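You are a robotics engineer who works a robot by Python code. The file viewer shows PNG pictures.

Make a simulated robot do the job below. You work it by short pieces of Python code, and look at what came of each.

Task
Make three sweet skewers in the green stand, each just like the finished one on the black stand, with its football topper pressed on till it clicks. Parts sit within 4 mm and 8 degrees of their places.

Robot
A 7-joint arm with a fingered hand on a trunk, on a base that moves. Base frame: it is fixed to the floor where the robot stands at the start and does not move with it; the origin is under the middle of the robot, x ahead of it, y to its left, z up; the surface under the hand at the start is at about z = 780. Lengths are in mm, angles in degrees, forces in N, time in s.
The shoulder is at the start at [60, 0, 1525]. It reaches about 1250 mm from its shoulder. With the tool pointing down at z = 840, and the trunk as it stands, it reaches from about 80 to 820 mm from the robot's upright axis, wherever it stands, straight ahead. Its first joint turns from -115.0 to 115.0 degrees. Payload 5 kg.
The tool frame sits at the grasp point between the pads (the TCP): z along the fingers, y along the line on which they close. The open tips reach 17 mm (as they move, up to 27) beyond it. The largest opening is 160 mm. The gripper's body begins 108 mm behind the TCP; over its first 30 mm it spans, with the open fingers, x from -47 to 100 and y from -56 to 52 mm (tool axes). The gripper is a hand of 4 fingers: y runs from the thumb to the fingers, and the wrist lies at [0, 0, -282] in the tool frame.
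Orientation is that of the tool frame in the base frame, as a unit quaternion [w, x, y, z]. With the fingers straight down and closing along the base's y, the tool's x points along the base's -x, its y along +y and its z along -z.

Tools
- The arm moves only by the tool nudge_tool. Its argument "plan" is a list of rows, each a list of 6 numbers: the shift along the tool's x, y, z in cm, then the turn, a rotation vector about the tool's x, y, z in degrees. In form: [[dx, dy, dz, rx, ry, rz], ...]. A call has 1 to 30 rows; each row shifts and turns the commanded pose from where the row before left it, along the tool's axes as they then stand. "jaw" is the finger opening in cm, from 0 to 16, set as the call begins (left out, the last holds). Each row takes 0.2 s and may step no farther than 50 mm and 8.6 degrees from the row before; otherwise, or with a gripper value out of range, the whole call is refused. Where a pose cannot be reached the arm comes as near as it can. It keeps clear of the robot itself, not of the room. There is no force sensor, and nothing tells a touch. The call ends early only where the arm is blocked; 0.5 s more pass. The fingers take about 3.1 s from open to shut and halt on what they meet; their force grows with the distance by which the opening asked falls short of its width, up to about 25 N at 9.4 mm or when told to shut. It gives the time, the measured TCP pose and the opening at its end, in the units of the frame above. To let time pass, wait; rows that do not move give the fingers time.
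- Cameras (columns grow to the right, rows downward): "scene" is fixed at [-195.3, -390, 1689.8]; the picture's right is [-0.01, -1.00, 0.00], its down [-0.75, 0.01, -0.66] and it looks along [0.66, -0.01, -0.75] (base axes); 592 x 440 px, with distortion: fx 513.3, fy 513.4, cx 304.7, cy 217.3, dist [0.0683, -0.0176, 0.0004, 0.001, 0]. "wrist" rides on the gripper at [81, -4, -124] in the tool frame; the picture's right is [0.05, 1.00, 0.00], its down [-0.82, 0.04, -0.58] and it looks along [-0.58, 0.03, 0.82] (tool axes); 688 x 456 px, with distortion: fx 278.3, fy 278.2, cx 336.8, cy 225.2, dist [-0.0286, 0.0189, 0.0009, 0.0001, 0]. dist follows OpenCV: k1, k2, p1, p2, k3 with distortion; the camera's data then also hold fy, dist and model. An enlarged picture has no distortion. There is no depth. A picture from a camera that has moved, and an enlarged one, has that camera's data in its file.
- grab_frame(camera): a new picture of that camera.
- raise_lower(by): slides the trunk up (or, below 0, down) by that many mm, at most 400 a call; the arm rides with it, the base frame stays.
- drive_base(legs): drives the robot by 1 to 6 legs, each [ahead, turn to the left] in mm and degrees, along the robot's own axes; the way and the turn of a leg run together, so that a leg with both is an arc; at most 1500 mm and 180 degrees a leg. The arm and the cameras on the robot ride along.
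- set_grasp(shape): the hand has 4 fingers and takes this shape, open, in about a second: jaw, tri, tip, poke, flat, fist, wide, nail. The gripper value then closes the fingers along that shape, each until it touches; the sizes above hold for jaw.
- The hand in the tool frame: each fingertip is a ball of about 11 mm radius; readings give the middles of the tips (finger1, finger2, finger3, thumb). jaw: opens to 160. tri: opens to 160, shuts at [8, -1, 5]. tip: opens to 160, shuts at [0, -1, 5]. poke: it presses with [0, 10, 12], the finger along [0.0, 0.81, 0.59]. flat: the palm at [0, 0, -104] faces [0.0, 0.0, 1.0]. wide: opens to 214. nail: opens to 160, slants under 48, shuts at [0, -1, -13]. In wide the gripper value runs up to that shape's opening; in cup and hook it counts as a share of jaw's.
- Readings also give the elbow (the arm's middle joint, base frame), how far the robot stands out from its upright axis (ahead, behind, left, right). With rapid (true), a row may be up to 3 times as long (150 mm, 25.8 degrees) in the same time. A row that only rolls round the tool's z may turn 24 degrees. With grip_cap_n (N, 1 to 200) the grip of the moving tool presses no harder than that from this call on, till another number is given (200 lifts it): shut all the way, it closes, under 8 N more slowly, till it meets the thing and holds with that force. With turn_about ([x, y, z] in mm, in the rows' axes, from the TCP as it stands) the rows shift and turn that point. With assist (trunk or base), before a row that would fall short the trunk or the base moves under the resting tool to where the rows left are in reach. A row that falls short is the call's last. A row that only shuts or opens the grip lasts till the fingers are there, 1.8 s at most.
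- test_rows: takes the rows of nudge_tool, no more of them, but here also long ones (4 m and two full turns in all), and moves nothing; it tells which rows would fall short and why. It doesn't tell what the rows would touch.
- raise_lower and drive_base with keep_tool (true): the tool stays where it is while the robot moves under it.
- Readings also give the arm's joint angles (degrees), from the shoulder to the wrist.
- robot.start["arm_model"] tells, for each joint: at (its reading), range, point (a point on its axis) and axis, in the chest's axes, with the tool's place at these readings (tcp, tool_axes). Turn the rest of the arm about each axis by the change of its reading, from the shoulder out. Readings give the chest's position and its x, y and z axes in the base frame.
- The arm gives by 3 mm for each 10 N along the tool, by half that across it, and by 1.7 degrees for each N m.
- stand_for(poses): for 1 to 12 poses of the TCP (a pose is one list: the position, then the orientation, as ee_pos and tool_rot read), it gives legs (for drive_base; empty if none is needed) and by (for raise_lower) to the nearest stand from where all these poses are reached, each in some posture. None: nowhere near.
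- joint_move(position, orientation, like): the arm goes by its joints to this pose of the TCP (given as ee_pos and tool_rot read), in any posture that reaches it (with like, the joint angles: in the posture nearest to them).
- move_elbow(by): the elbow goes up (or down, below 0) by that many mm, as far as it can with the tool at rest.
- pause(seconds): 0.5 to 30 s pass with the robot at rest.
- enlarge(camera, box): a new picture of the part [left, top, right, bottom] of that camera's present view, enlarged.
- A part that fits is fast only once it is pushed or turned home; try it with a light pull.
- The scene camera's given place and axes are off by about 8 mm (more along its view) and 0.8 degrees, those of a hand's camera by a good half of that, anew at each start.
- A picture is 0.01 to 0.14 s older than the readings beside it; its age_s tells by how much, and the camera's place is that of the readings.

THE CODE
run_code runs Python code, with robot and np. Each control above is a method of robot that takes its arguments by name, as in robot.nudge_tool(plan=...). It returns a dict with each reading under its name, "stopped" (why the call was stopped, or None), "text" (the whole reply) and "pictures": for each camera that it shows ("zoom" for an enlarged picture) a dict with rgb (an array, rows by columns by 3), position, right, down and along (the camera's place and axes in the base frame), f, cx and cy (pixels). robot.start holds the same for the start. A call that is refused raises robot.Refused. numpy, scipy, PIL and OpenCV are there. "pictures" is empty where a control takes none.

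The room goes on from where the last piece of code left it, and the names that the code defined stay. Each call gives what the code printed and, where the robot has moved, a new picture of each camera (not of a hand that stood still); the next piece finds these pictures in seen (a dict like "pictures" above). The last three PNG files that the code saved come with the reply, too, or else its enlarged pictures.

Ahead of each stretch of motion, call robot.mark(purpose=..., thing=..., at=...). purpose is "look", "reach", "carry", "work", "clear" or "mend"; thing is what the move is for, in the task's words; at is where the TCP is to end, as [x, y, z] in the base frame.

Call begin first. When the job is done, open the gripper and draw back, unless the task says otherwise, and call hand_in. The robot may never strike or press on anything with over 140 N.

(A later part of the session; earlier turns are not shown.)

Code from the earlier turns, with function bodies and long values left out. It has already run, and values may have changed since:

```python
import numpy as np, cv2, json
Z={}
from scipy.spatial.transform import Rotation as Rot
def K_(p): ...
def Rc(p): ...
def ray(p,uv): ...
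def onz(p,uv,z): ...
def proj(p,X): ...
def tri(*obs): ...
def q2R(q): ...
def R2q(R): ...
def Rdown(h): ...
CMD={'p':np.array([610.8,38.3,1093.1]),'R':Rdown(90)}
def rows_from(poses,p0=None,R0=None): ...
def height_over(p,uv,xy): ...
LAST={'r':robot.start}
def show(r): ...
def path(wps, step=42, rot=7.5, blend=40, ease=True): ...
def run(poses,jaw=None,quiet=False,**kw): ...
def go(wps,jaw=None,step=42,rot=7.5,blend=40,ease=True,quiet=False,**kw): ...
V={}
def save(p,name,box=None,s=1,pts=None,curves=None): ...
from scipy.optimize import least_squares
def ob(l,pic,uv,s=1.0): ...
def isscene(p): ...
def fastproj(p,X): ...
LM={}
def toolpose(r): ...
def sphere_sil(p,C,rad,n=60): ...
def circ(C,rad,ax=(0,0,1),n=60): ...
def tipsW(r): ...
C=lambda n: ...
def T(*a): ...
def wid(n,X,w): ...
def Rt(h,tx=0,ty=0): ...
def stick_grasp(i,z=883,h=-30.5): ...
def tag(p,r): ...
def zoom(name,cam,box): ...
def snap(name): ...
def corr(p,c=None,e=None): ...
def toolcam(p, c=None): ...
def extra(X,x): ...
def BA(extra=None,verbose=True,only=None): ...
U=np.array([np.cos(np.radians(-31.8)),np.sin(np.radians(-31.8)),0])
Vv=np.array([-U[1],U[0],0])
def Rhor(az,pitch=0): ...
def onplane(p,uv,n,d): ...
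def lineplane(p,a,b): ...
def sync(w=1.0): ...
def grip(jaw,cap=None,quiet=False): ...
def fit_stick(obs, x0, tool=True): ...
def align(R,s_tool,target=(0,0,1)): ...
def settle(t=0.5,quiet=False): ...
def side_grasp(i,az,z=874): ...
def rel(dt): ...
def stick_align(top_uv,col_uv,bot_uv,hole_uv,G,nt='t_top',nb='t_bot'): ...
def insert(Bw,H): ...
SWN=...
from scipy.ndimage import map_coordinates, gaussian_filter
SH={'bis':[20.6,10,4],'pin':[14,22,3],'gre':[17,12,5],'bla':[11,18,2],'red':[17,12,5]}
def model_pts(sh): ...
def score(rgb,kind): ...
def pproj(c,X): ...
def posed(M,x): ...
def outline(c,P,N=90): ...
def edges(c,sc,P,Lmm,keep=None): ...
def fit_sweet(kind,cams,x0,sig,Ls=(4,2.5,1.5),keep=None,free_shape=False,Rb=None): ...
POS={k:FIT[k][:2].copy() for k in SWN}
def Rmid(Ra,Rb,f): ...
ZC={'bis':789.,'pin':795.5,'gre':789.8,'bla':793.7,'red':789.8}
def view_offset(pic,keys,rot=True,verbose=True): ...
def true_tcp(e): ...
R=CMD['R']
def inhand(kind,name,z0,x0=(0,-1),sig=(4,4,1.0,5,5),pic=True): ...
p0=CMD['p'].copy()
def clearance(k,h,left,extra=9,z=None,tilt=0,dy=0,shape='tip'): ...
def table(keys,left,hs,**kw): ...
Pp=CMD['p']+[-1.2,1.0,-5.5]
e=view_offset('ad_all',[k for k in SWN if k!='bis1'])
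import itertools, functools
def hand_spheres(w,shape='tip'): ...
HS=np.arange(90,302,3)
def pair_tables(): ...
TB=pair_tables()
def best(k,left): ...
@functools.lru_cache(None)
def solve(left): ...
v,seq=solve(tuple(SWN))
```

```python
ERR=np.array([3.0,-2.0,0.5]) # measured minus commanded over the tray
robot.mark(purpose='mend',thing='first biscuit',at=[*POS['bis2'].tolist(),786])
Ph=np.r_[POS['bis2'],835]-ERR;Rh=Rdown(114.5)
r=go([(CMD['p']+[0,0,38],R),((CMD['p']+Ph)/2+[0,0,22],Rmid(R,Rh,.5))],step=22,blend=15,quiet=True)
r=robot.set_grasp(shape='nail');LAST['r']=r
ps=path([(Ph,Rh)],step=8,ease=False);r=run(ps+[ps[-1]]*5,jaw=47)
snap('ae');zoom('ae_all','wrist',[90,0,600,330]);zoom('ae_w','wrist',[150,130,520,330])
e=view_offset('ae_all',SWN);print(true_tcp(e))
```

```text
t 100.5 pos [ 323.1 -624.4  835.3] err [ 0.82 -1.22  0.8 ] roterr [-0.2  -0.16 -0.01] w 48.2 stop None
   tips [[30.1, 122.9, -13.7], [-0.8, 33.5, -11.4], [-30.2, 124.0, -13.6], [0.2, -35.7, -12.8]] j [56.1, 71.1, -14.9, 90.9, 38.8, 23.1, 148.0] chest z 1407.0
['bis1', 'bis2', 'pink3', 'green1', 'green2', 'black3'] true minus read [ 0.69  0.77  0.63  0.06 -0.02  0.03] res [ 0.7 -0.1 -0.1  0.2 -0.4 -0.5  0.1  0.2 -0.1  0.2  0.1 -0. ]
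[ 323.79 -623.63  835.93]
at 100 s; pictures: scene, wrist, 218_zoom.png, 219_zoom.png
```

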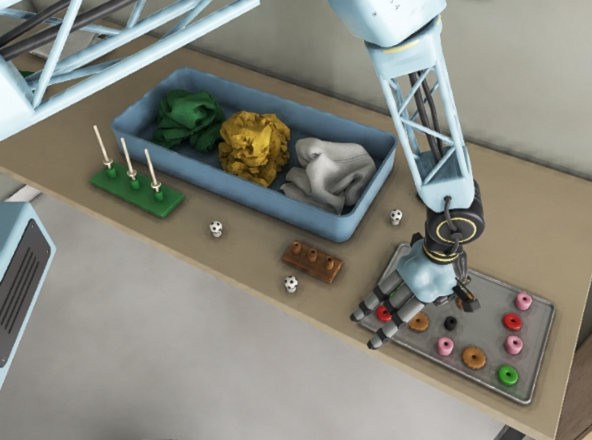

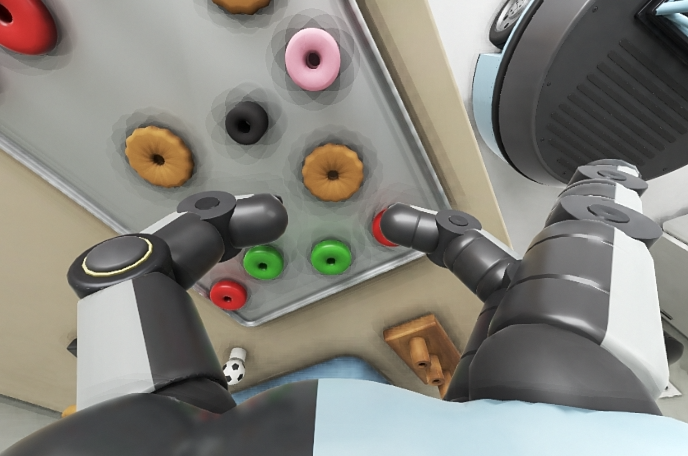

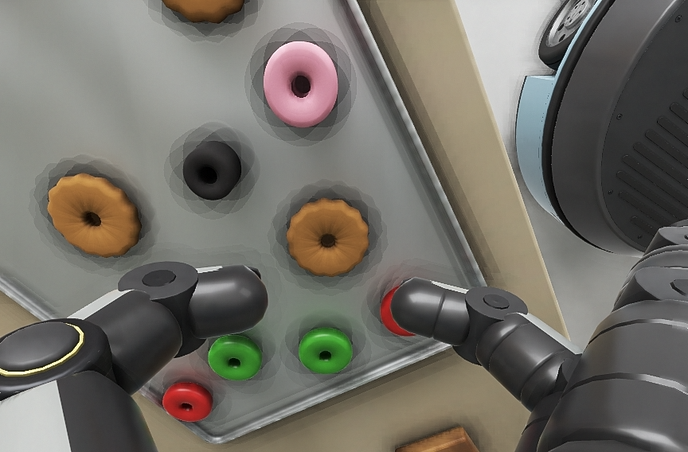

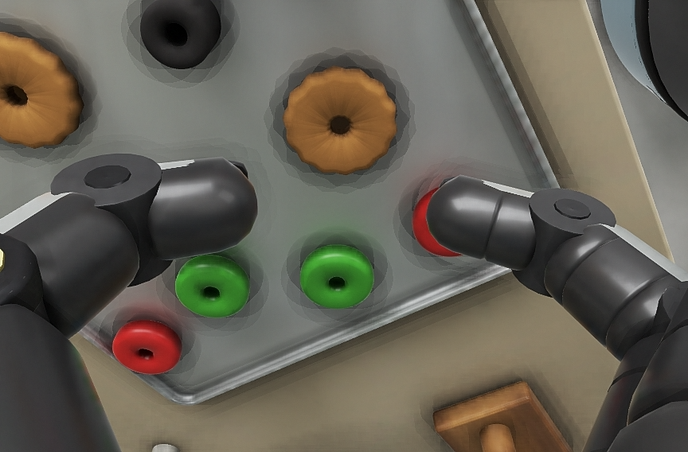

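```python
R=CMD['R'];tgt=np.r_[POS['bis2'],783.5]+R[:,1]*0.3
d=tgt-true_tcp(e);print(d)
p0=CMD['p'].copy()
r=run([(p0+d*[min(1,f*1.6),min(1,f*1.6),f],R) for f in (0.2,0.48,0.72,0.88,0.97,1,1,1)])
zoom('af_w','wrist',[230,140,440,280]);zoom('af_all','wrist',[90,0,600,330])
e=view_offset('af_all',[k for k in SWN if k!='bis2']);print(true_tcp(e)-tgt)
x=inhand('bis','af_w',true_tcp(e)[2]-789,sig=(4,4,.1,.1,.1))
```

```text
[  1.37  -1.28 -52.43]
t 102.2 pos [ 325.4 -626.9  782.8] err [ 1.75 -2.43  0.73] roterr [-0.2  -0.16 -0.01] w 48.1 stop None
   tips [[29.9, 122.9, -13.3], [-0.8, 33.5, -11.4], [-30.2, 124.0, -13.6], [-0.2, -35.6, -14.3]] j [56.7, 76.8, -14.2, 86.2, 40.0, 22.0, 147.7] chest z 1407.0
['pink3', 'green1', 'green2', 'black3', 'red2'] true minus read [ 0.56  1.45  0.44  0.02 -0.01  0.01] res [-0.3 -0.1  0.1  0.  -0.2  0.2  0.4  0.   0.  -0. ]
[ 0.8  -0.54 -0.26]
in hand [ 0.67  0.68 -5.82 -0.   -0.01] [90] 0.25
at 102 s; pictures: scene, wrist, v1.png
```

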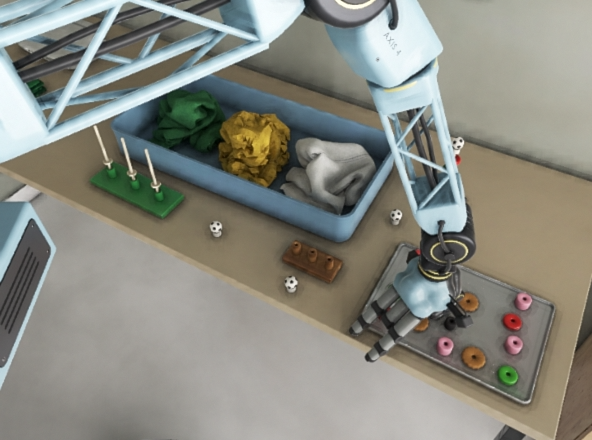

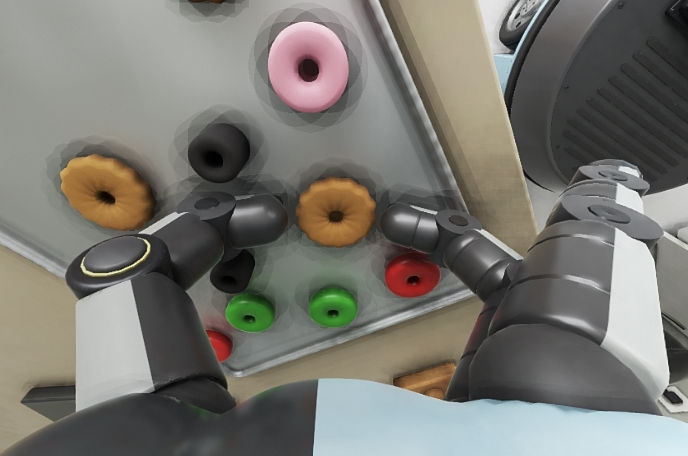

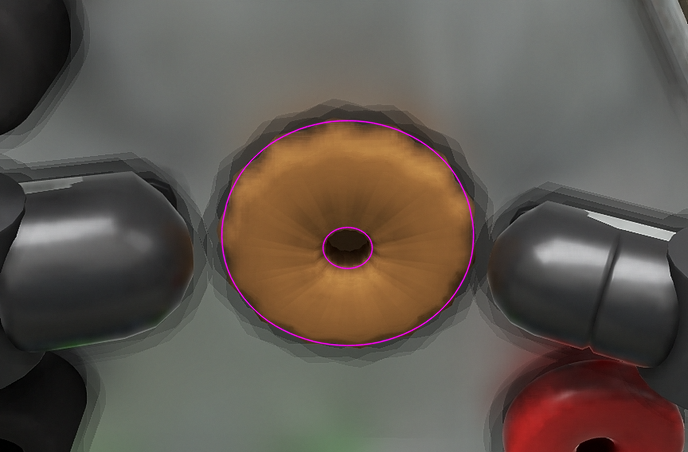

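```python
P=CMD['p']+[0,0,-1.5]
r=run([(P,R)]*2)
r=grip(28,5)
zoom('ag_w','wrist',[230,140,440,280])
robot.mark(purpose='carry',thing='first biscuit',at=[*LM['G1'][:2].tolist(),855])
r=run([(P+[0,0,z],R) for z in (2,5,11,19,27)])
zoom('ah_w','wrist',[230,140,440,280]);save(Z['ag_w'],'v2');x=inhand('bis','ah_w',-6)
```

```text
t 102.7 pos [ 325.4 -627.   782.5] err [ 1.75 -2.53  1.93] roterr [-0.2  -0.16 -0.01] w 48.2 stop None
   tips [[29.9, 122.9, -13.3], [-0.8, 33.5, -11.4], [-30.2, 124.0, -13.6], [-0.2, -35.6, -14.3]] j [56.7, 76.9, -14.2, 86.1, 40.0, 22.0, 147.7] chest z 1407.1
t 103.4 pos [ 325.3 -626.9  782.5] err [ 1.65 -2.43  1.93] roterr [-0.09 -0.14 -0.01] w 36.7 stop None
   tips [[30.5, 123.5, -12.3], [0.2, 28.9, -11.5], [-30.2, 124.0, -13.6], [-0.7, -29.0, -14.0]] j [56.7, 76.9, -14.2, 86.1, 40.0, 22.1, 147.7] chest z 1407.0
t 104.9 pos [ 326.6 -627.1  810.3] err [ 2.95 -2.63  2.73] roterr [-0.2  -0.16 -0.01] w 33.5 stop None
   tips [[30.1, 106.3, -0.8], [-0.4, 27.3, -11.2], [-29.9, 105.3, -0.8], [-0.7, -29.0, -14.0]] j [56.6, 74.5, -14.2, 88.0, 39.0, 22.3, 148.2] chest z 1412.3
in hand [ 0.7  -0.45 -6.17 -2.74 -4.06] [75] 0.26
at 105 s; pictures: scene, wrist, v2.png, v1.png
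```

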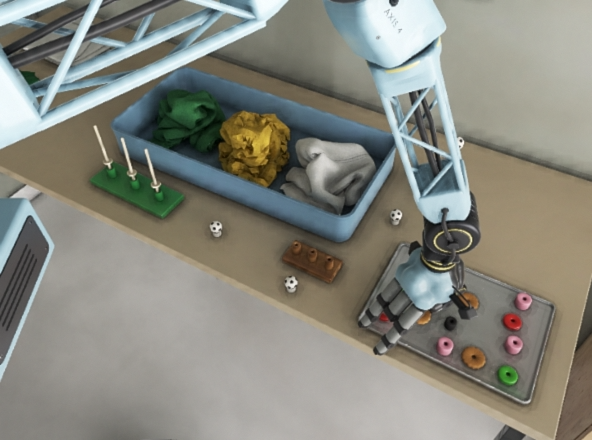

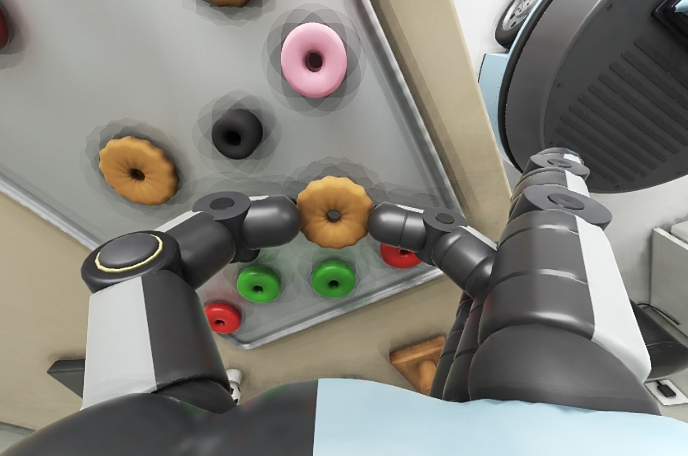

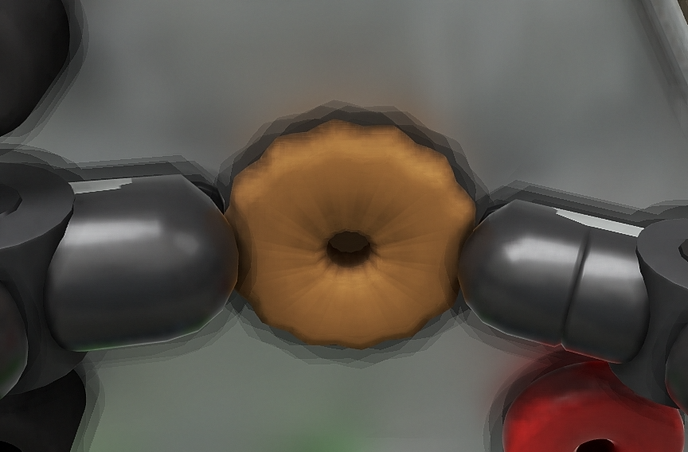

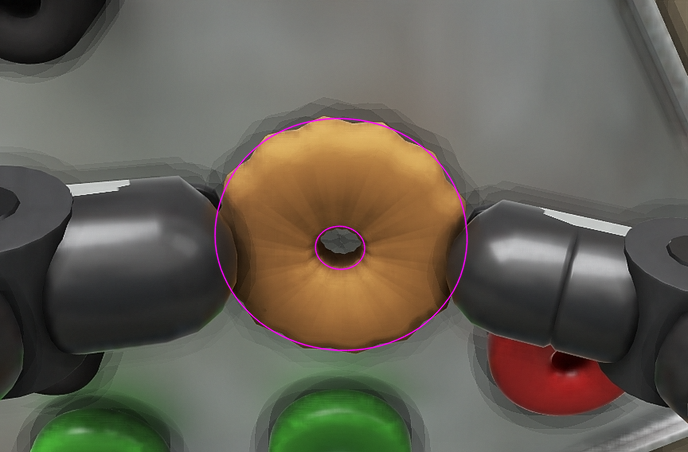

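```python
HAND=x.copy()
ZT=943.6
TIP={g:np.r_[LM[g][:2],ZT] for g in('G1','G2','G3')}
def stick_pts(g,tip,lo=55,hi=0):
    piv=np.r_[LM[g][:2],806.];d=tip-piv;d/=np.linalg.norm(d)
    cs=[circ(tip-d*lo,3,d,25),circ(tip-d*max(2,hi),3,d,25)]+([circ(tip,1.8,d,25)] if hi==0 else [])
    return np.concatenate(cs),d
def fit_tip(g,cams,tip0=None,lo=55,Ls=(5,2.5,1.2),draw=None):
    t=(TIP[g] if tip0 is None else tip0).copy();t0=t.copy()
    grays=[gaussian_filter(c['rgb'].astype(float)@np.array([.55,.2,.25]),0.8) for c in cams]
    for L in Ls:
        P,d=stick_pts(g,t,lo);E=[]
        for c,gr in zip(cams,grays):
            a=pproj(c,np.array([t,t-d*lo]));ax=(a[0]-a[1]);ln=np.linalg.norm(ax);ax/=ln
            k=c['f']/((t-c['position'])@c['along']);sc=gr/np.percentile(gr,99)*4
            q,n=outline(c,P,160);tt=np.arange(-L*k-3,L*k+3.01,.5);e=[]
            for qq,nn in zip(q,n):
                if (qq-a[1])@ax<2*k: continue
                pts=qq+tt[:,None]*nn
                if pts.min()<0 or pts[:,0].max()>gr.shape[1]-1 or pts[:,1].max()>gr.shape[0]-1: continue
                v=map_coordinates(sc,[pts[:,1],pts[:,0]],order=1);gg=v[:-6]-v[6:];i=int(np.argmax(gg))
                if gg[i]<0.2: continue
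                l_,h_=max(0,i-3),min(len(gg),i+4);w=np.maximum(gg[l_:h_]-.5*gg[i],0)
                e.append((qq+(tt[3:-3][l_:h_]*w).sum()/w.sum()*nn,nn,3. if nn@ax>0.4 else 1.))
            E.append((e,k))
        def res(y):
            P,d=stick_pts(g,np.r_[y,ZT],lo);r=[(y-t0[:2])/6]
            for c,(e,k) in zip(cams,E):
                if not e: continue
                uv=pproj(c,P);a=pproj(c,np.array([np.r_[y,ZT],np.r_[y,ZT]-d*lo]));ax=a[0]-a[1];ax/=np.linalg.norm(ax);nx=np.array([-ax[1],ax[0]])
                h=cv2.convexHull(uv.astype(np.float32))[:,0].astype(float);A=h;B=np.roll(h,-1,0);D=B-A;N=np.c_[D[:,1],-D[:,0]];N/=np.linalg.norm(N,axis=1)[:,None]+1e-9
                if ((A-h.mean(0))*N).sum()<0: N=-N
                q=np.array([z[0] for z in e]);w=np.array([z[2] for z in e])
                r.append((q@N.T-(A*N).sum(1)).max(1)/k/0.3*w**.5)
            return np.concatenate(r)
        s=least_squares(res,t[:2],loss='cauchy',diff_step=None,x_scale=1.,jac=lambda y:np.array([(res(y+dd)-res(y-dd))/0.1 for dd in np.eye(2)*0.05]).T);t=np.r_[s.x,ZT]
    return t,[len(e) for e,k in E],float(np.median(np.abs(s.fun))*.3)
def stick_curve(c,g,t,lo=55):
    q=outline(c,stick_pts(g,t,lo)[0],200)[0];return np.r_[q,q[:1]]
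zoom('tips_s','scene',[82,115,172,182]);c=C('tips_s')
for g in TIP:
    t,ne,md=fit_tip(g,[c],Ls=(7,4,2,1.2));t2=fit_tip(g,[c,C('x_sticks')],t,lo=45,Ls=(3,1.5))
    print(g,t,ne,md,'with side view',t2);TIP[g]=t2[0]
save(c,'v1',s=1.5,curves=[stick_curve(c,g,TIP[g]) for g in TIP]);c=C('x_sticks');save(c,'v2',s=1.5,curves=[stick_curve(c,g,TIP[g]) for g in TIP]);
```

```text
G1 [744.92  64.43 943.6 ] [143] 0.0478774844169879 with side view (array([746.12,  65.06, 943.6 ]), [140, 143], 0.08767878902963464)
G2 [707.04   7.35 943.6 ] [56] 0.29405027339517725 with side view (array([707.91,   7.73, 943.6 ]), [67, 7], 0.30481490624797286)
G3 [664.79 -63.18 943.6 ] [142] 0.06641321194340868 with side view (array([666.24, -62.62, 943.6 ]), [138, 142], 0.06527494208855655)
at 105 s; pictures: v1.png, v2.png
```

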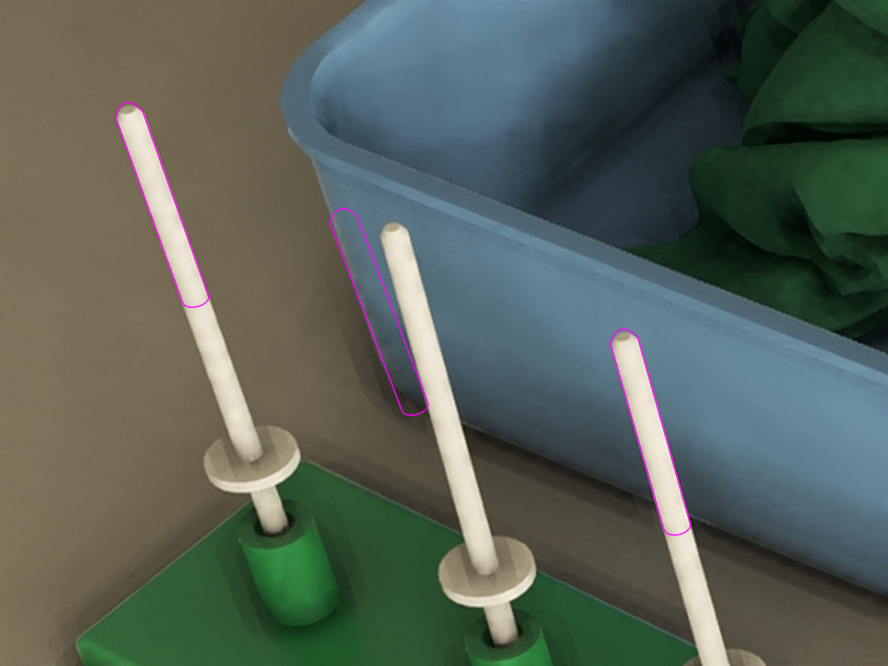

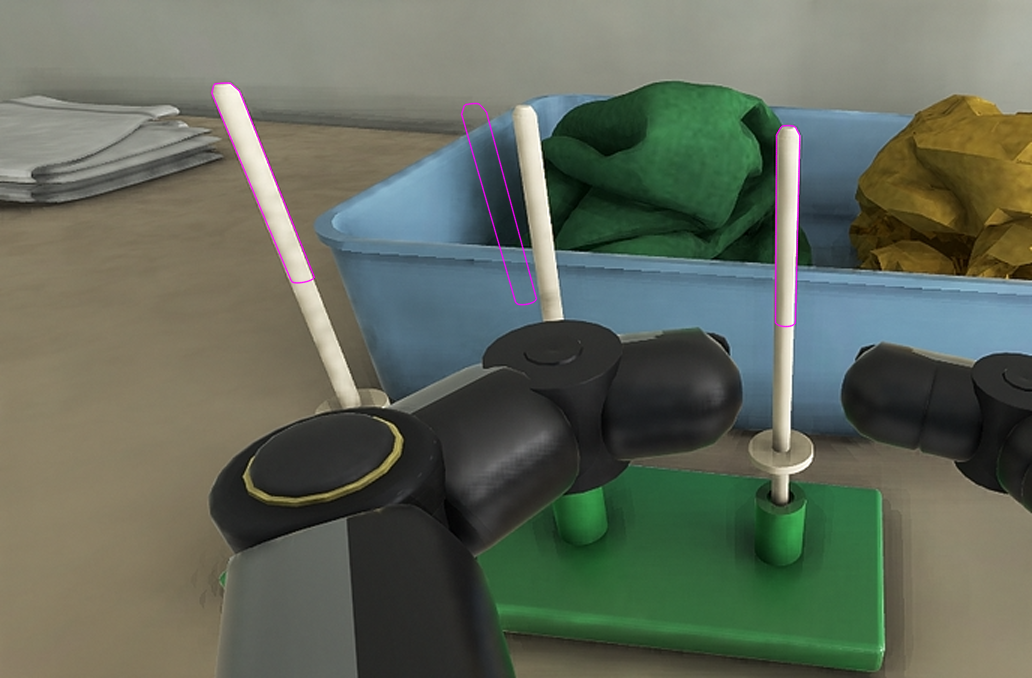

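```python
def init_tip(g,c,lo=45,rad=9):
    gr=gaussian_filter(c['rgb'].astype(float)@np.array([.55,.2,.25]),1.0);piv=np.r_[LM[g][:2],806.];best=(-1e9,None)
    S=lambda P:map_coordinates(gr,pproj(c,P).T[::-1],order=1,mode='nearest')
    for dx in np.arange(-rad,rad+.1,1):
        for dy in np.arange(-rad,rad+.1,1):
            if np.hypot(dx,dy)>rad: continue
            t=np.r_[LM[g][:2]+[dx,dy],ZT];d=(t-piv)/np.linalg.norm(t-piv);v=t-c['position'];v/=np.linalg.norm(v);s=np.cross(d,v);s/=np.linalg.norm(s);up=np.cross(v,s);up*=np.sign(up@d)
            A=t-d*np.linspace(3,lo,12)[:,None]
            sc=np.minimum(S(A+s*2)-S(A+s*4.2),S(A-s*2)-S(A-s*4.2)).mean()+0.5*(S(np.array([t-d*1]))-S(np.array([t+up*3.2])))[0]
            if sc>best[0]: best=(sc,t)
    return best[1]
def scene_tips(gs=('G1','G2','G3'),pic='v2',lo=45):
    zoom('tips_s','scene',[82,115,172,182]);c=C('tips_s')
    for g in gs:
        t,ne,md=fit_tip(g,[c],init_tip(g,c,lo),lo=lo,Ls=(2,1.2));t=t+[1.3,0.6,0];print(g,'scene tip',t,'lean',t[:2]-LM[g][:2],ne,round(md,2));TIP[g]=t
    if pic: save(c,pic,curves=[stick_curve(c,g,TIP[g]-[1.3,.6,0],lo) for g in gs])
scene_tips(pic=None)
HT=162
def carry_path(g,hover=50,xin=None,R1=None):
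    p0=CMD['p'].copy();R0=CMD['R'];R1=Rdown(HT) if R1 is None else R1
    H=TIP[g]+[0,0,hover]-R1@np.r_[(HAND if xin is None else xin)[:2],0]-ERRG
    zc=max(H[2],985)
    w1=p0+[0,0,55]+0.03*(H-p0)*[1,1,0];w2=np.r_[(LM['G3']-Vv*110)[:2],zc]
    return path([(w1,Rmid(R0,R1,.05)),(w2,Rmid(R0,R1,.9)),(H,R1)],step=44,rot=8,blend=70)
ERRG=np.array([0.,0.,0.])
ps=carry_path('G1');print(len(ps))
r=run(ps+[ps[-1]]*2)
zoom('ai_w','wrist',[230,70,440,280]);zoom('ai_s','scene',[40,60,190,200]);
```

```text
G1 scene tip [746.14  64.98 943.6 ] lean [6.37 1.74] [139] 0.05
G2 scene tip [703.92  -4.22 943.6 ] lean [ 3.65 -3.83] [138] 0.04
G3 scene tip [664.2  -63.29 943.6 ] lean [3.43 0.72] [138] 0.07
21
t 109.7 pos [744.2  66.5 992.8] err [-1.73  0.72 -0.8 ] roterr [-0.32  0.05  0.27] w 33.2 stop None
   tips [[30.1, 106.3, -0.8], [-0.4, 27.3, -11.2], [-29.9, 105.3, -0.8], [-0.7, -29.0, -14.0]] j [-27.7, 60.0, -30.8, 97.2, 47.4, 36.6, 167.8] chest z 1410.3
at 110 s; pictures: scene, wrist, 232_zoom.png, 234_zoom.png, 235_zoom.png
```

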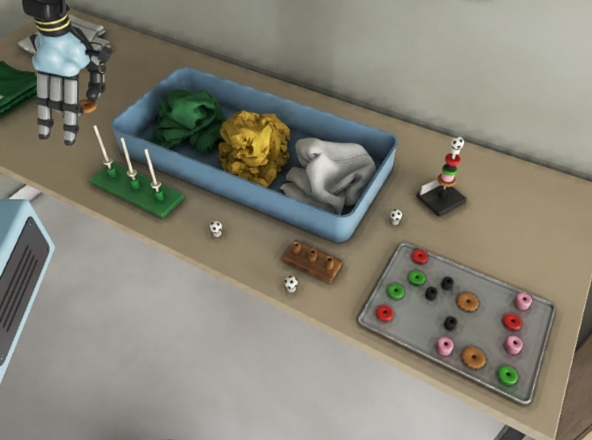

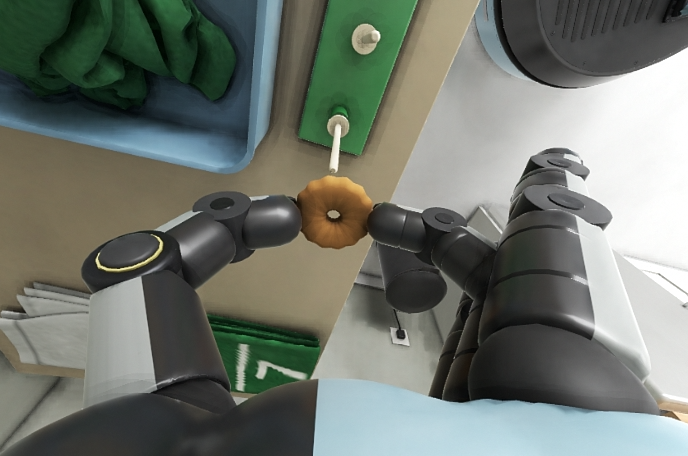

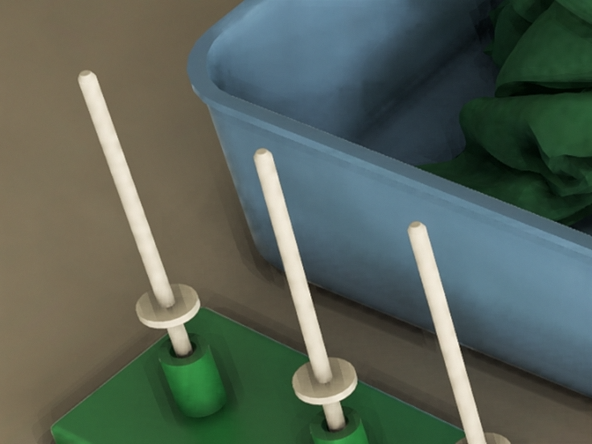

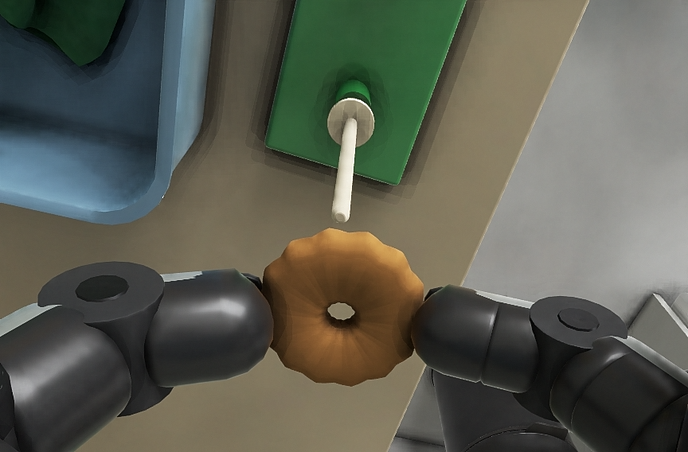

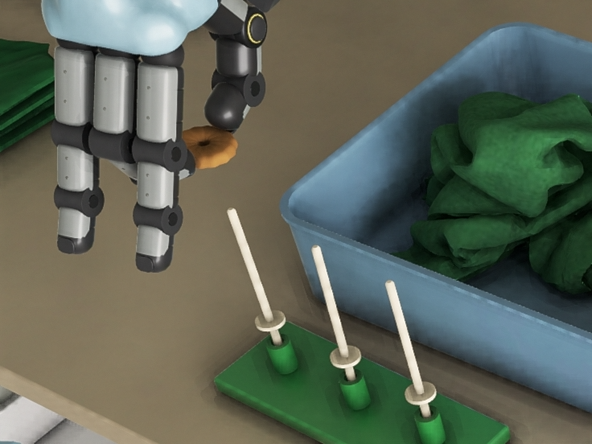

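```python
settle()
zoom('aj_w','wrist',[260,100,410,260]);zoom('aj_s','scene',[55,85,145,175])
cw,cs=C('aj_w'),C('aj_s')
t,ne,md=fit_tip('G1',[cw],Ls=(3,1.5,1));print('tip by wrist',t,ne,md)
t2,ne,md=fit_tip('G1',[cw,cs],t,Ls=(2,1.2));print('tip by both',t2,ne,md)
x=inhand('bis','aj_w',-6,pic=None)
Xw=cw['tp']+cw['tR']@x[:3];print('biscuit world',Xw,'axis',cw['tR']@Rot.from_rotvec(np.radians([x[3],x[4],0])).as_matrix()[:,2])
y,sh,ne,md,E=fit_sweet('bis',[cw,cs],[*Xw,0,0],[4,4,4,10,10],Ls=(4,2.5,1.5));print('both',y,ne,md)
for c,n in ((cw,'v1'),(cs,'v2')):
    q=outline(c,posed(model_pts(SH['bis']),y))[0];ax=Rot.from_rotvec(np.radians([y[3],y[4],0])).as_matrix()[:,2]
    save(c,n,s=1.6,curves=[np.r_[q,q[:1]],stick_curve(c,'G1',t2),pproj(c,circ(y[:3]+ax*2.5,4,ax)),pproj(c,circ(y[:3]-ax*2.5,4,ax))])
```

```text
t 110.2 pos [744.3  66.7 992.6] err [-1.63  0.92 -1.  ] roterr [-0.35 -0.11  0.27] w 33.2 stop None
   tips [[30.1, 106.3, -0.8], [-0.4, 27.3, -11.2], [-29.9, 105.3, -0.8], [-0.7, -29.0, -14.0]] j [-27.7, 60.0, -30.7, 97.3, 47.4, 36.5, 167.7] chest z 1410.3
tip by wrist [745.39  64.6  943.6 ] [125] 0.12022307462857817
tip by both [745.36  64.59 943.6 ] [125, 143] 0.06994201289583096
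in hand [ 0.82 -0.61 -6.14 -3.94 -4.44] [78] 0.28
biscuit world [744.67  65.62 998.78] axis [-0.04  0.09 -1.  ]
both [744.93  66.43 997.03   7.03   1.88] [77, 64] 0.24027454895442335
at 110 s; pictures: scene, wrist, v1.png, v2.png
```

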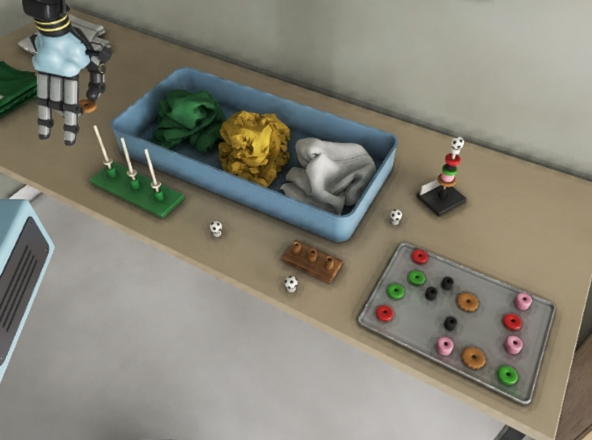

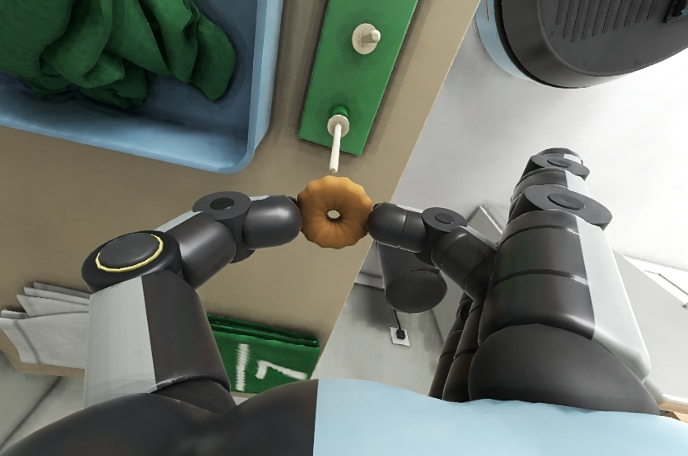

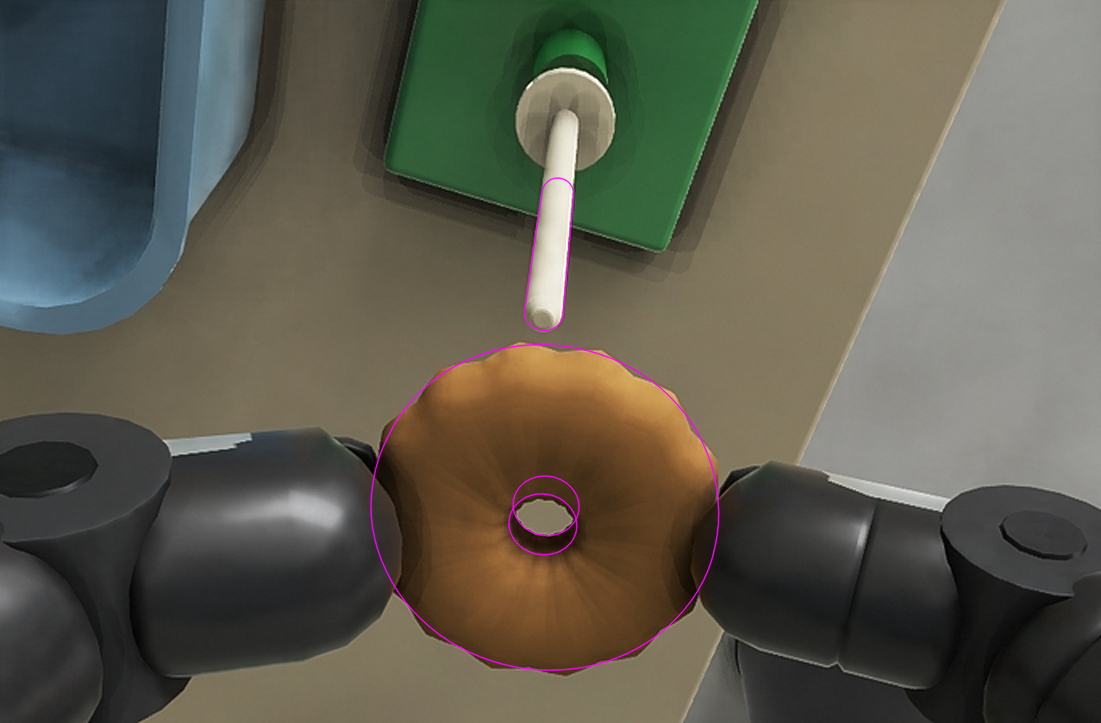

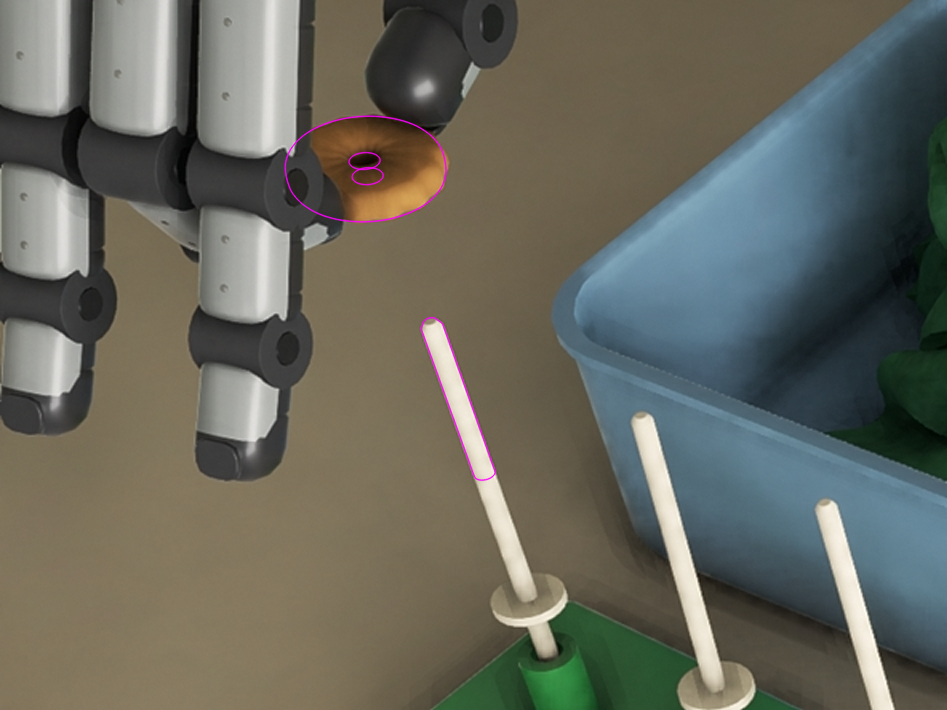

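```python
TIP['G1']=t2
R=CMD['R'];p0=CMD['p'].copy();d=np.array([0.8,-1.9,-47.])
r=run([(p0+d*[min(1,f*1.6),min(1,f*1.6),f],R) for f in (0.2,0.5,0.78,0.94,1,1,1)])
zoom('ak_w','wrist',[260,100,410,260]);zoom('ak_s','scene',[55,95,145,185])
cw,cs=C('ak_w'),C('ak_s')
Xw=cw['tp']+cw['tR']@x[:3];print('biscuit world',Xw)
y,sh,ne,md,E=fit_sweet('bis',[cw,cs],[*Xw,7,2],[4,4,4,3,3],Ls=(4,2.5,1.5));print('both',y,ne,md)
for c,n in ((cw,'v1'),(cs,'v2')):
    q=outline(c,posed(model_pts(SH['bis']),y))[0]
    save(c,n,s=1.6,curves=[np.r_[q,q[:1]],stick_curve(c,'G1',TIP['G1'],100)])
```

```text
t 111.6 pos [745.2  64.1 948.1] err [-1.53  0.22  1.5 ] roterr [-0.35 -0.11  0.27] w 33.2 stop None
   tips [[30.1, 106.3, -0.8], [-0.4, 27.3, -11.2], [-29.9, 105.3, -0.8], [-0.7, -29.0, -14.0]] j [-27.9, 64.9, -31.3, 95.2, 52.8, 35.9, 164.3] chest z 1408.7
biscuit world [745.61  63.15 954.03]
both [745.89  64.1  952.03   7.64   2.54] [79, 64] 0.28590333784801436
at 112 s; pictures: scene, wrist, v1.png, v2.png
```

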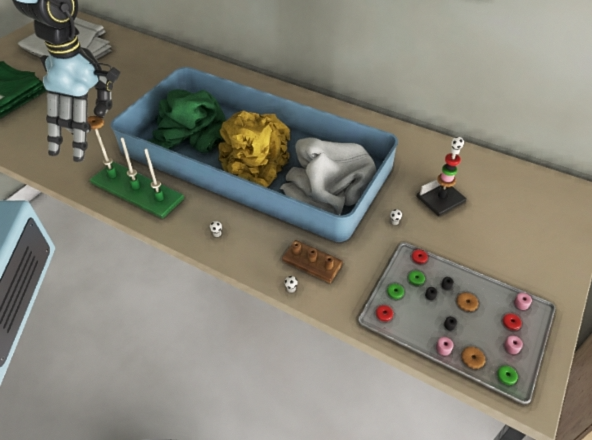

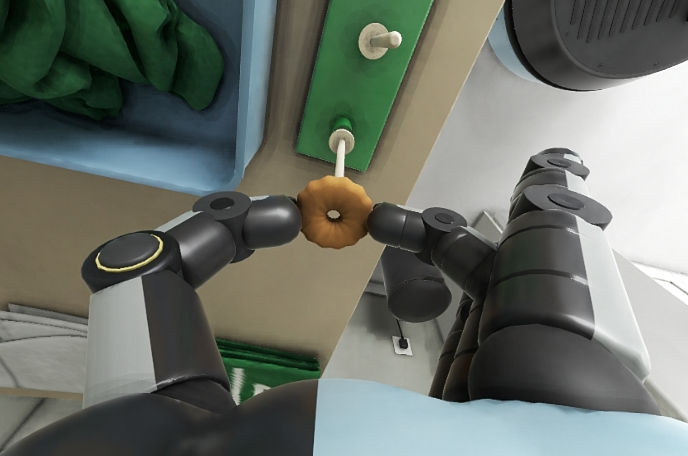

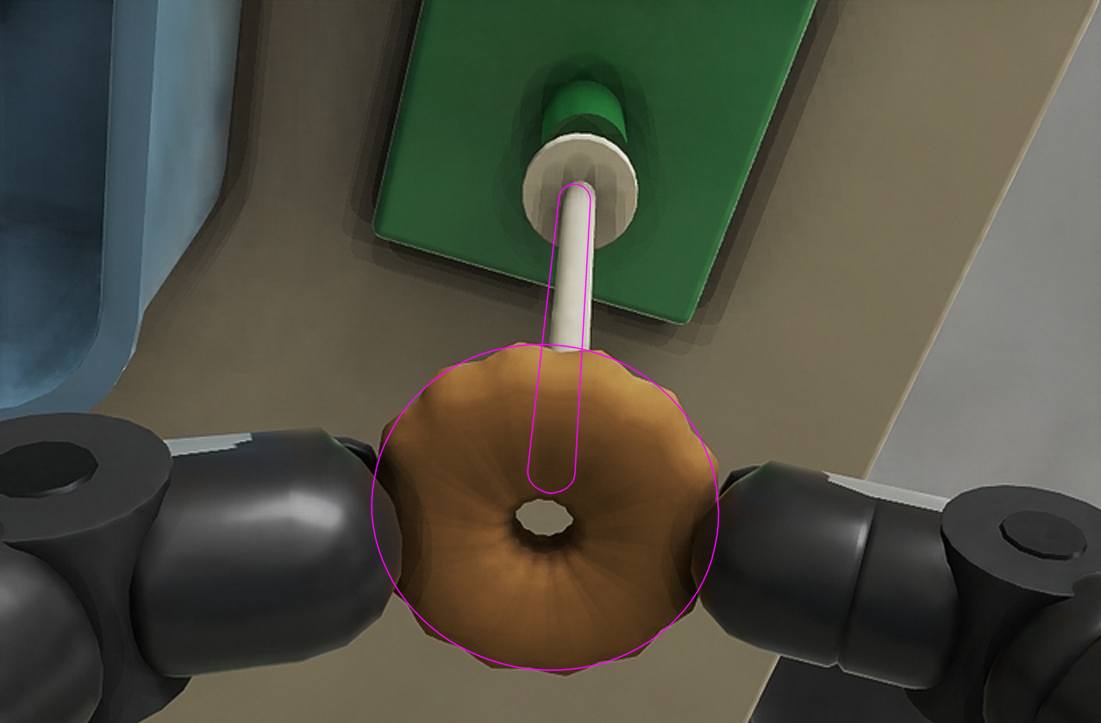

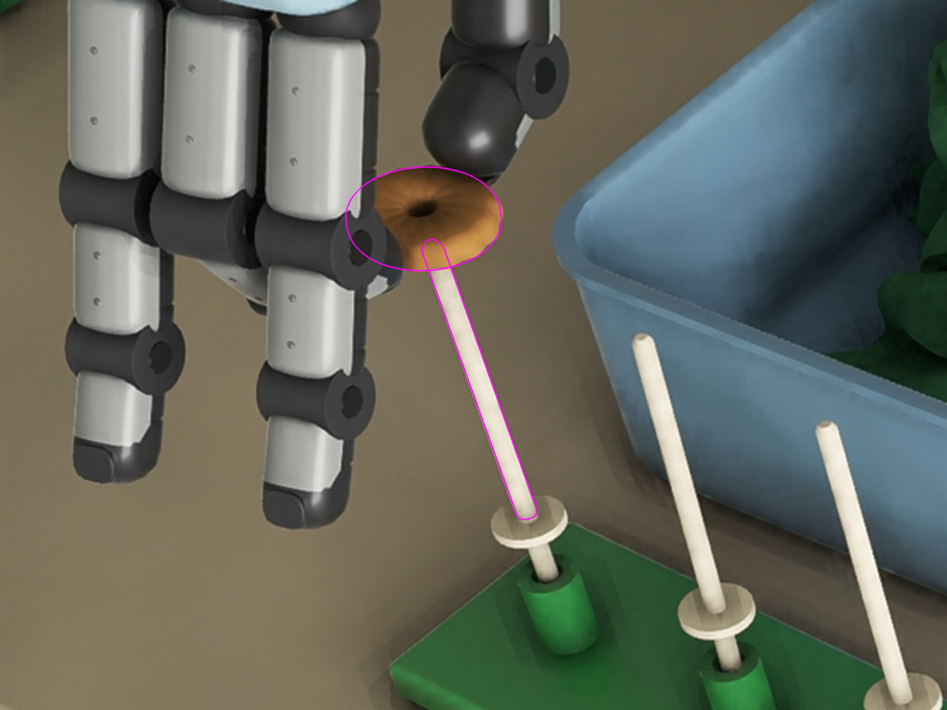

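```python
for uv in [(155/1.6,20/1.6),(135/1.6,320/1.6)]: X=onz(C('ak_w'),uv,869.5);print(X@U,X@Vv)
for uv in [(213/1.6,10/1.6),(190/1.6,240/1.6)]: X=onz(C('aj_w'),uv,869.5);print(X@U,X@Vv)
print([ (LM[g]@U,LM[g]@Vv) for g in TIP])
tc=toolcam(V['ae'])
for nm,uv in [('th distal',(207,205)),('th distal outer',(178,210)),('th knuckle',(117,255)),('knuckle outer',(68,272))]: print(nm,onplane(tc,uv,[1,0,0],12.5))
```

```text
670.2183668560358 428.74744759223967
667.8046514471084 480.5379649777354
668.2946582151594 437.986952419759
666.5288393699602 484.30457497023633
[(np.float64(595.4025176725743), np.float64(443.57446190341636)), (np.float64(595.3684376304999), np.float64(368.6836522987528)), (np.float64(595.3093982586057), np.float64(293.7922316570825))]
th distal [ 12.5  -58.82 -21.25]
th distal outer [ 12.5  -69.61 -26.39]
th knuckle [ 12.5  -76.9  -56.65]
knuckle outer [ 12.5  -86.76 -65.47]
at 112 s; pictures: none, as the robot has not moved
```

```python
def slide(g,corr_xy,zend,zread=None):
    p0=CMD['p'].copy();R=CMD['R'];z0=LAST['r']['ee_pos'][2] if zread is None else zread;D=z0-zend
    lean=np.r_[TIP[g][:2]-LM[g][:2],0];zs=[1.5,5,10,16]
    while zs[-1]<D-1e-6: zs.append(min(D,zs[-1]+(14 if D-zs[-1]>22 else 8)))
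    zs=[z for z in zs if z<D]+[D]
    return run([(p0+np.r_[corr_xy[:2],0]-[0,0,z]-lean*min(1,max(0,z-12)/110),R) for z in zs])
r=slide('G1',R[:,1]*1.6,864)
zoom('al_w','wrist',[240,150,440,400]);zoom('al_s','scene',[55,115,145,205]);
```

```text
t 114.1 pos [740.   63.4 862.2] err [-1.55 -0.09 -0.3 ] roterr [-0.35 -0.11  0.27] w 33.2 stop None
   tips [[30.1, 106.3, -0.8], [-0.4, 27.3, -11.2], [-30.5, 108.4, -0.8], [-0.7, -29.0, -14.0]] j [-25.1, 72.0, -27.1, 91.5, 56.1, 31.2, 162.1] chest z 1408.8
at 114 s; pictures: scene, wrist, 246_zoom.png, 247_zoom.png
```

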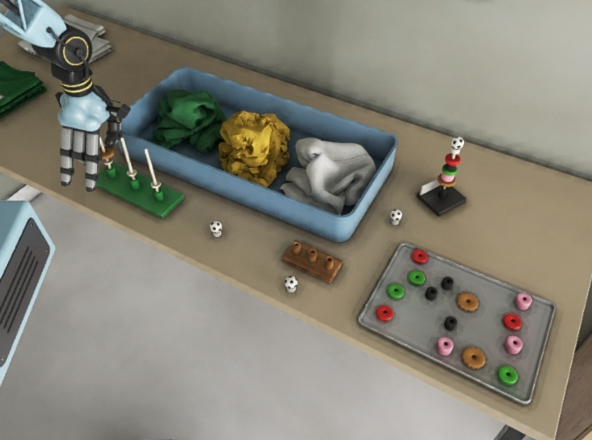

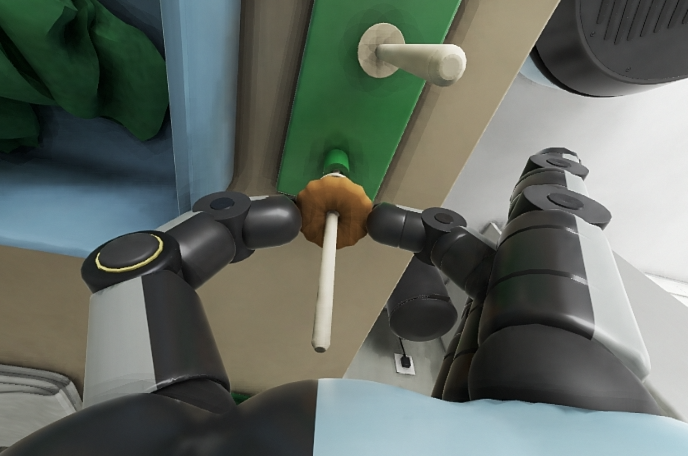

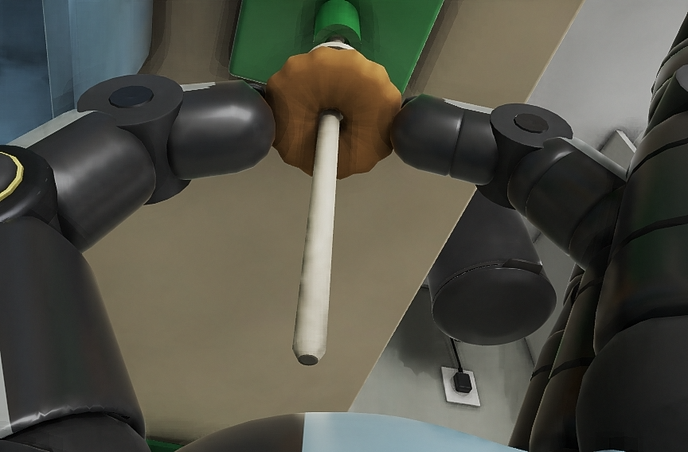

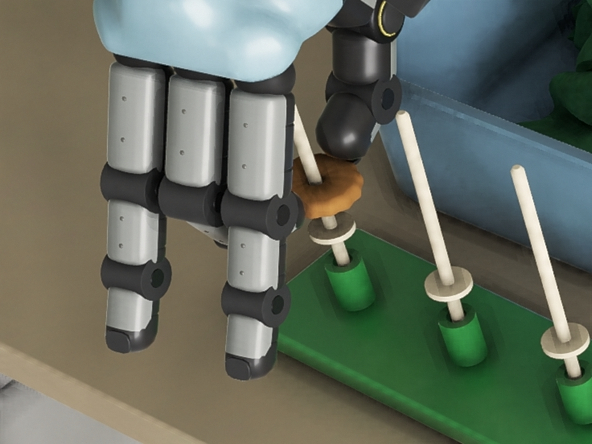

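```python
LEFT=[k for k in SWN if k!='bis2']
NAME={'bis':'biscuit','pin':'pink sweet','gre':'green ring','bla':'black sweet','red':'red ring'}
ERRT=np.array([1.5,-2.0,0.])
def pick_plan(k,shape='nail',extra=6,z=783.,hs=np.arange(96,300,2),pref=130):
    c=np.array([clearance(k,h,LEFT,extra=extra,shape=shape,z=z+2) for h in hs]);m=np.minimum(c[:,0],c[:,1]+1)
    i=int(np.argmax(np.minimum(m,9)-np.abs(hs-pref)*0.02));print(k,'heading',hs[i],'clearance',c[i]);return float(hs[i])
def release_and_go(thing,k,h,open_to,jaw,zh=822,Rg=None,P=None,via=None):
    p0=CMD['p'].copy();R0=CMD['R'];R1=Rdown(h) if Rg is None else Rg
    H=(np.r_[POS[k],zh] if P is None else P)-ERRT
    robot.mark(purpose='clear',thing=thing,at=[float(p0[0]),float(p0[1]),975])
    grip(open_to,quiet=True)
    w1=np.r_[p0[:2],985];w2=np.r_[(LM['G3']-Vv*90)[:2],980];w3=H+[0,0,62]+(w2-H)*[.07,.07,0]
    ps=path([(w1,R0),(w2,Rmid(R0,R1,.15)),(w3,R1),(H,R1)],step=45,rot=8.3,blend=50)
    n1=next(i for i,(p,_) in enumerate(ps) if p[2]>955)+1
    if len(ps)<=28 and abs(jaw-open_to)<3:
        robot.mark(purpose='reach',thing=NAME.get(k[:3],'topper'),at=(H+ERRT-[0,0,39]).tolist())
        return run(ps+[ps[-1]]*2)
    run(ps[:n1],quiet=True)
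    robot.mark(purpose='reach',thing=NAME.get(k[:3],'topper'),at=(H+ERRT-[0,0,39]).tolist())
    return run(ps[n1:]+[ps[-1]]*2,jaw=jaw)
def locate(k,pic='v1'):
    kind=k[:3];zz=zoom('loc','wrist',[215,105,455,285]);c=C(zz)
    x,sh,ne,md,E=fit_sweet(kind,[c],[*POS[k],ZC[kind],0,0],[6,6,.01,.01,.01],Ls=(6,3,1.5))
    rel_=c['tR'].T@(x[:3]-c['tp']);print(k,'seen at',x[:2],'vs map',x[:2]-POS[k],'in tool',rel_,ne,round(md,2))
    if pic:
        q=outline(c,posed(model_pts(SH[kind]),x))[0];save(c,pic,curves=[np.r_[q,q[:1]]])
    return rel_,ne[0],md
h=pick_plan('bis1')
r=release_and_go('first biscuit','bis1',h,47,47)
rel_,ne,md=locate('bis1')
```

```text
bis1 heading 110 clearance [10.   15.96]
t 120.9 pos [ 365.7 -733.3  824.8] err [-0.61 -2.85  2.8 ] roterr [0.09 0.13 0.39] w 48.0 stop None
   tips [[29.3, 119.0, -10.4], [-0.2, 32.4, -12.0], [-29.7, 123.8, -14.2], [1.1, -35.8, -14.3]] j [46.0, 86.7, -39.9, 66.7, 61.0, 47.1, 149.9] chest z 1409.8
bis1 seen at [ 368.25 -735.31] vs map [ 0.44 -2.86] in tool [-1.67 -2.87 36.01] [90] 0.25
at 121 s; pictures: scene, wrist, v1.png
```

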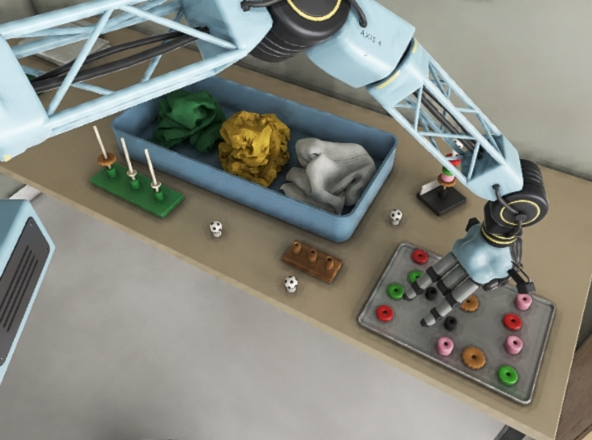

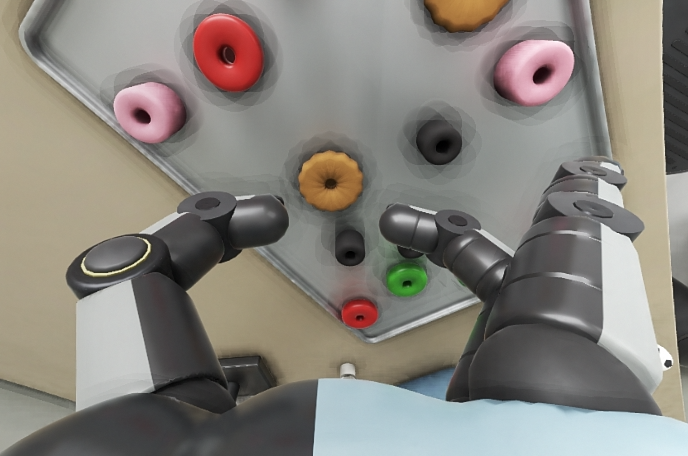

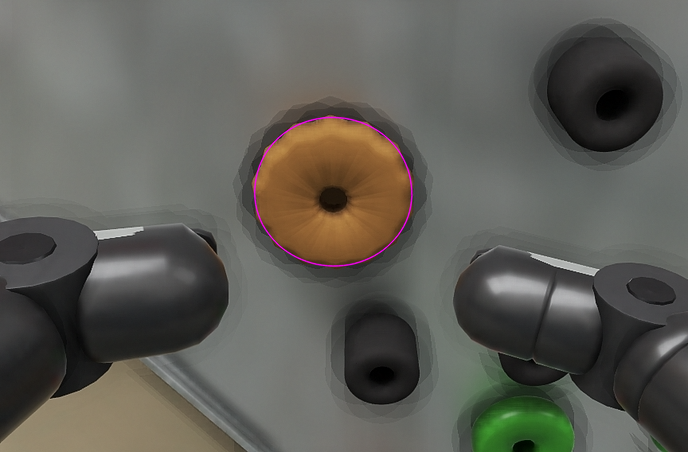

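```python
def descend(k,rel_,zt=781.6,yoff=-0.4):
    R=CMD['R'];p0=CMD['p'].copy();d=R@np.array([rel_[0],rel_[1]-yoff,0]);d[2]=zt-LAST['r']['ee_pos'][2]
    return run([(p0+d*[min(1,f*2),min(1,f*2),f],R) for f in (0.2,0.5,0.76,0.92,1,1,1)])
def pinch_lift(k,g,ask,cap=5,fix=None,zin=None,lift=(2,5,11,19,28)):
    R=CMD['R'];P=CMD['p'].copy();zin=LAST['r']['ee_pos'][2]-ZC[k[:3]] if zin is None else zin
    if fix is not None:
        P=P+R@np.array(fix,float);run([(P,R)]*2,quiet=True)
    grip(ask,cap)
    robot.mark(purpose='carry',thing=NAME[k[:3]],at=[*LM[g][:2].tolist(),875])
    run([(P+[0,0,z],R) for z in lift])
    zoom('held','wrist',[230,130,440,280]);x=inhand(k[:3],'held',zin,pic='v1');return x
r=descend('bis1',rel_)
rel_,ne,md=locate('bis1',pic='v2')
if abs(rel_[0])<2.5 and abs(rel_[1]+0.4)<2.5 and r['ee_pos'][2]<783.6:
    HAND=pinch_lift('bis1','G2',28,zin=-5.5)
    scene_tips(pic='v3')
```

```text
t 122.8 pos [ 372.7 -735.1  782.2] err [ 3.98 -2.9   3.4 ] roterr [0.   0.   0.62] w 48.1 stop None
   tips [[30.1, 121.3, -13.2], [0.0, 34.3, -12.4], [-29.7, 123.8, -14.2], [1.1, -35.8, -14.3]] j [47.2, 91.1, -39.3, 61.5, 61.0, 46.4, 152.0] chest z 1409.8
bis1 seen at [ 369.02 -735.17] vs map [ 1.21 -2.71] in tool [ 3.2   1.1  -6.75] [90] 0.24
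at 123 s; pictures: scene, wrist, v2.png
```

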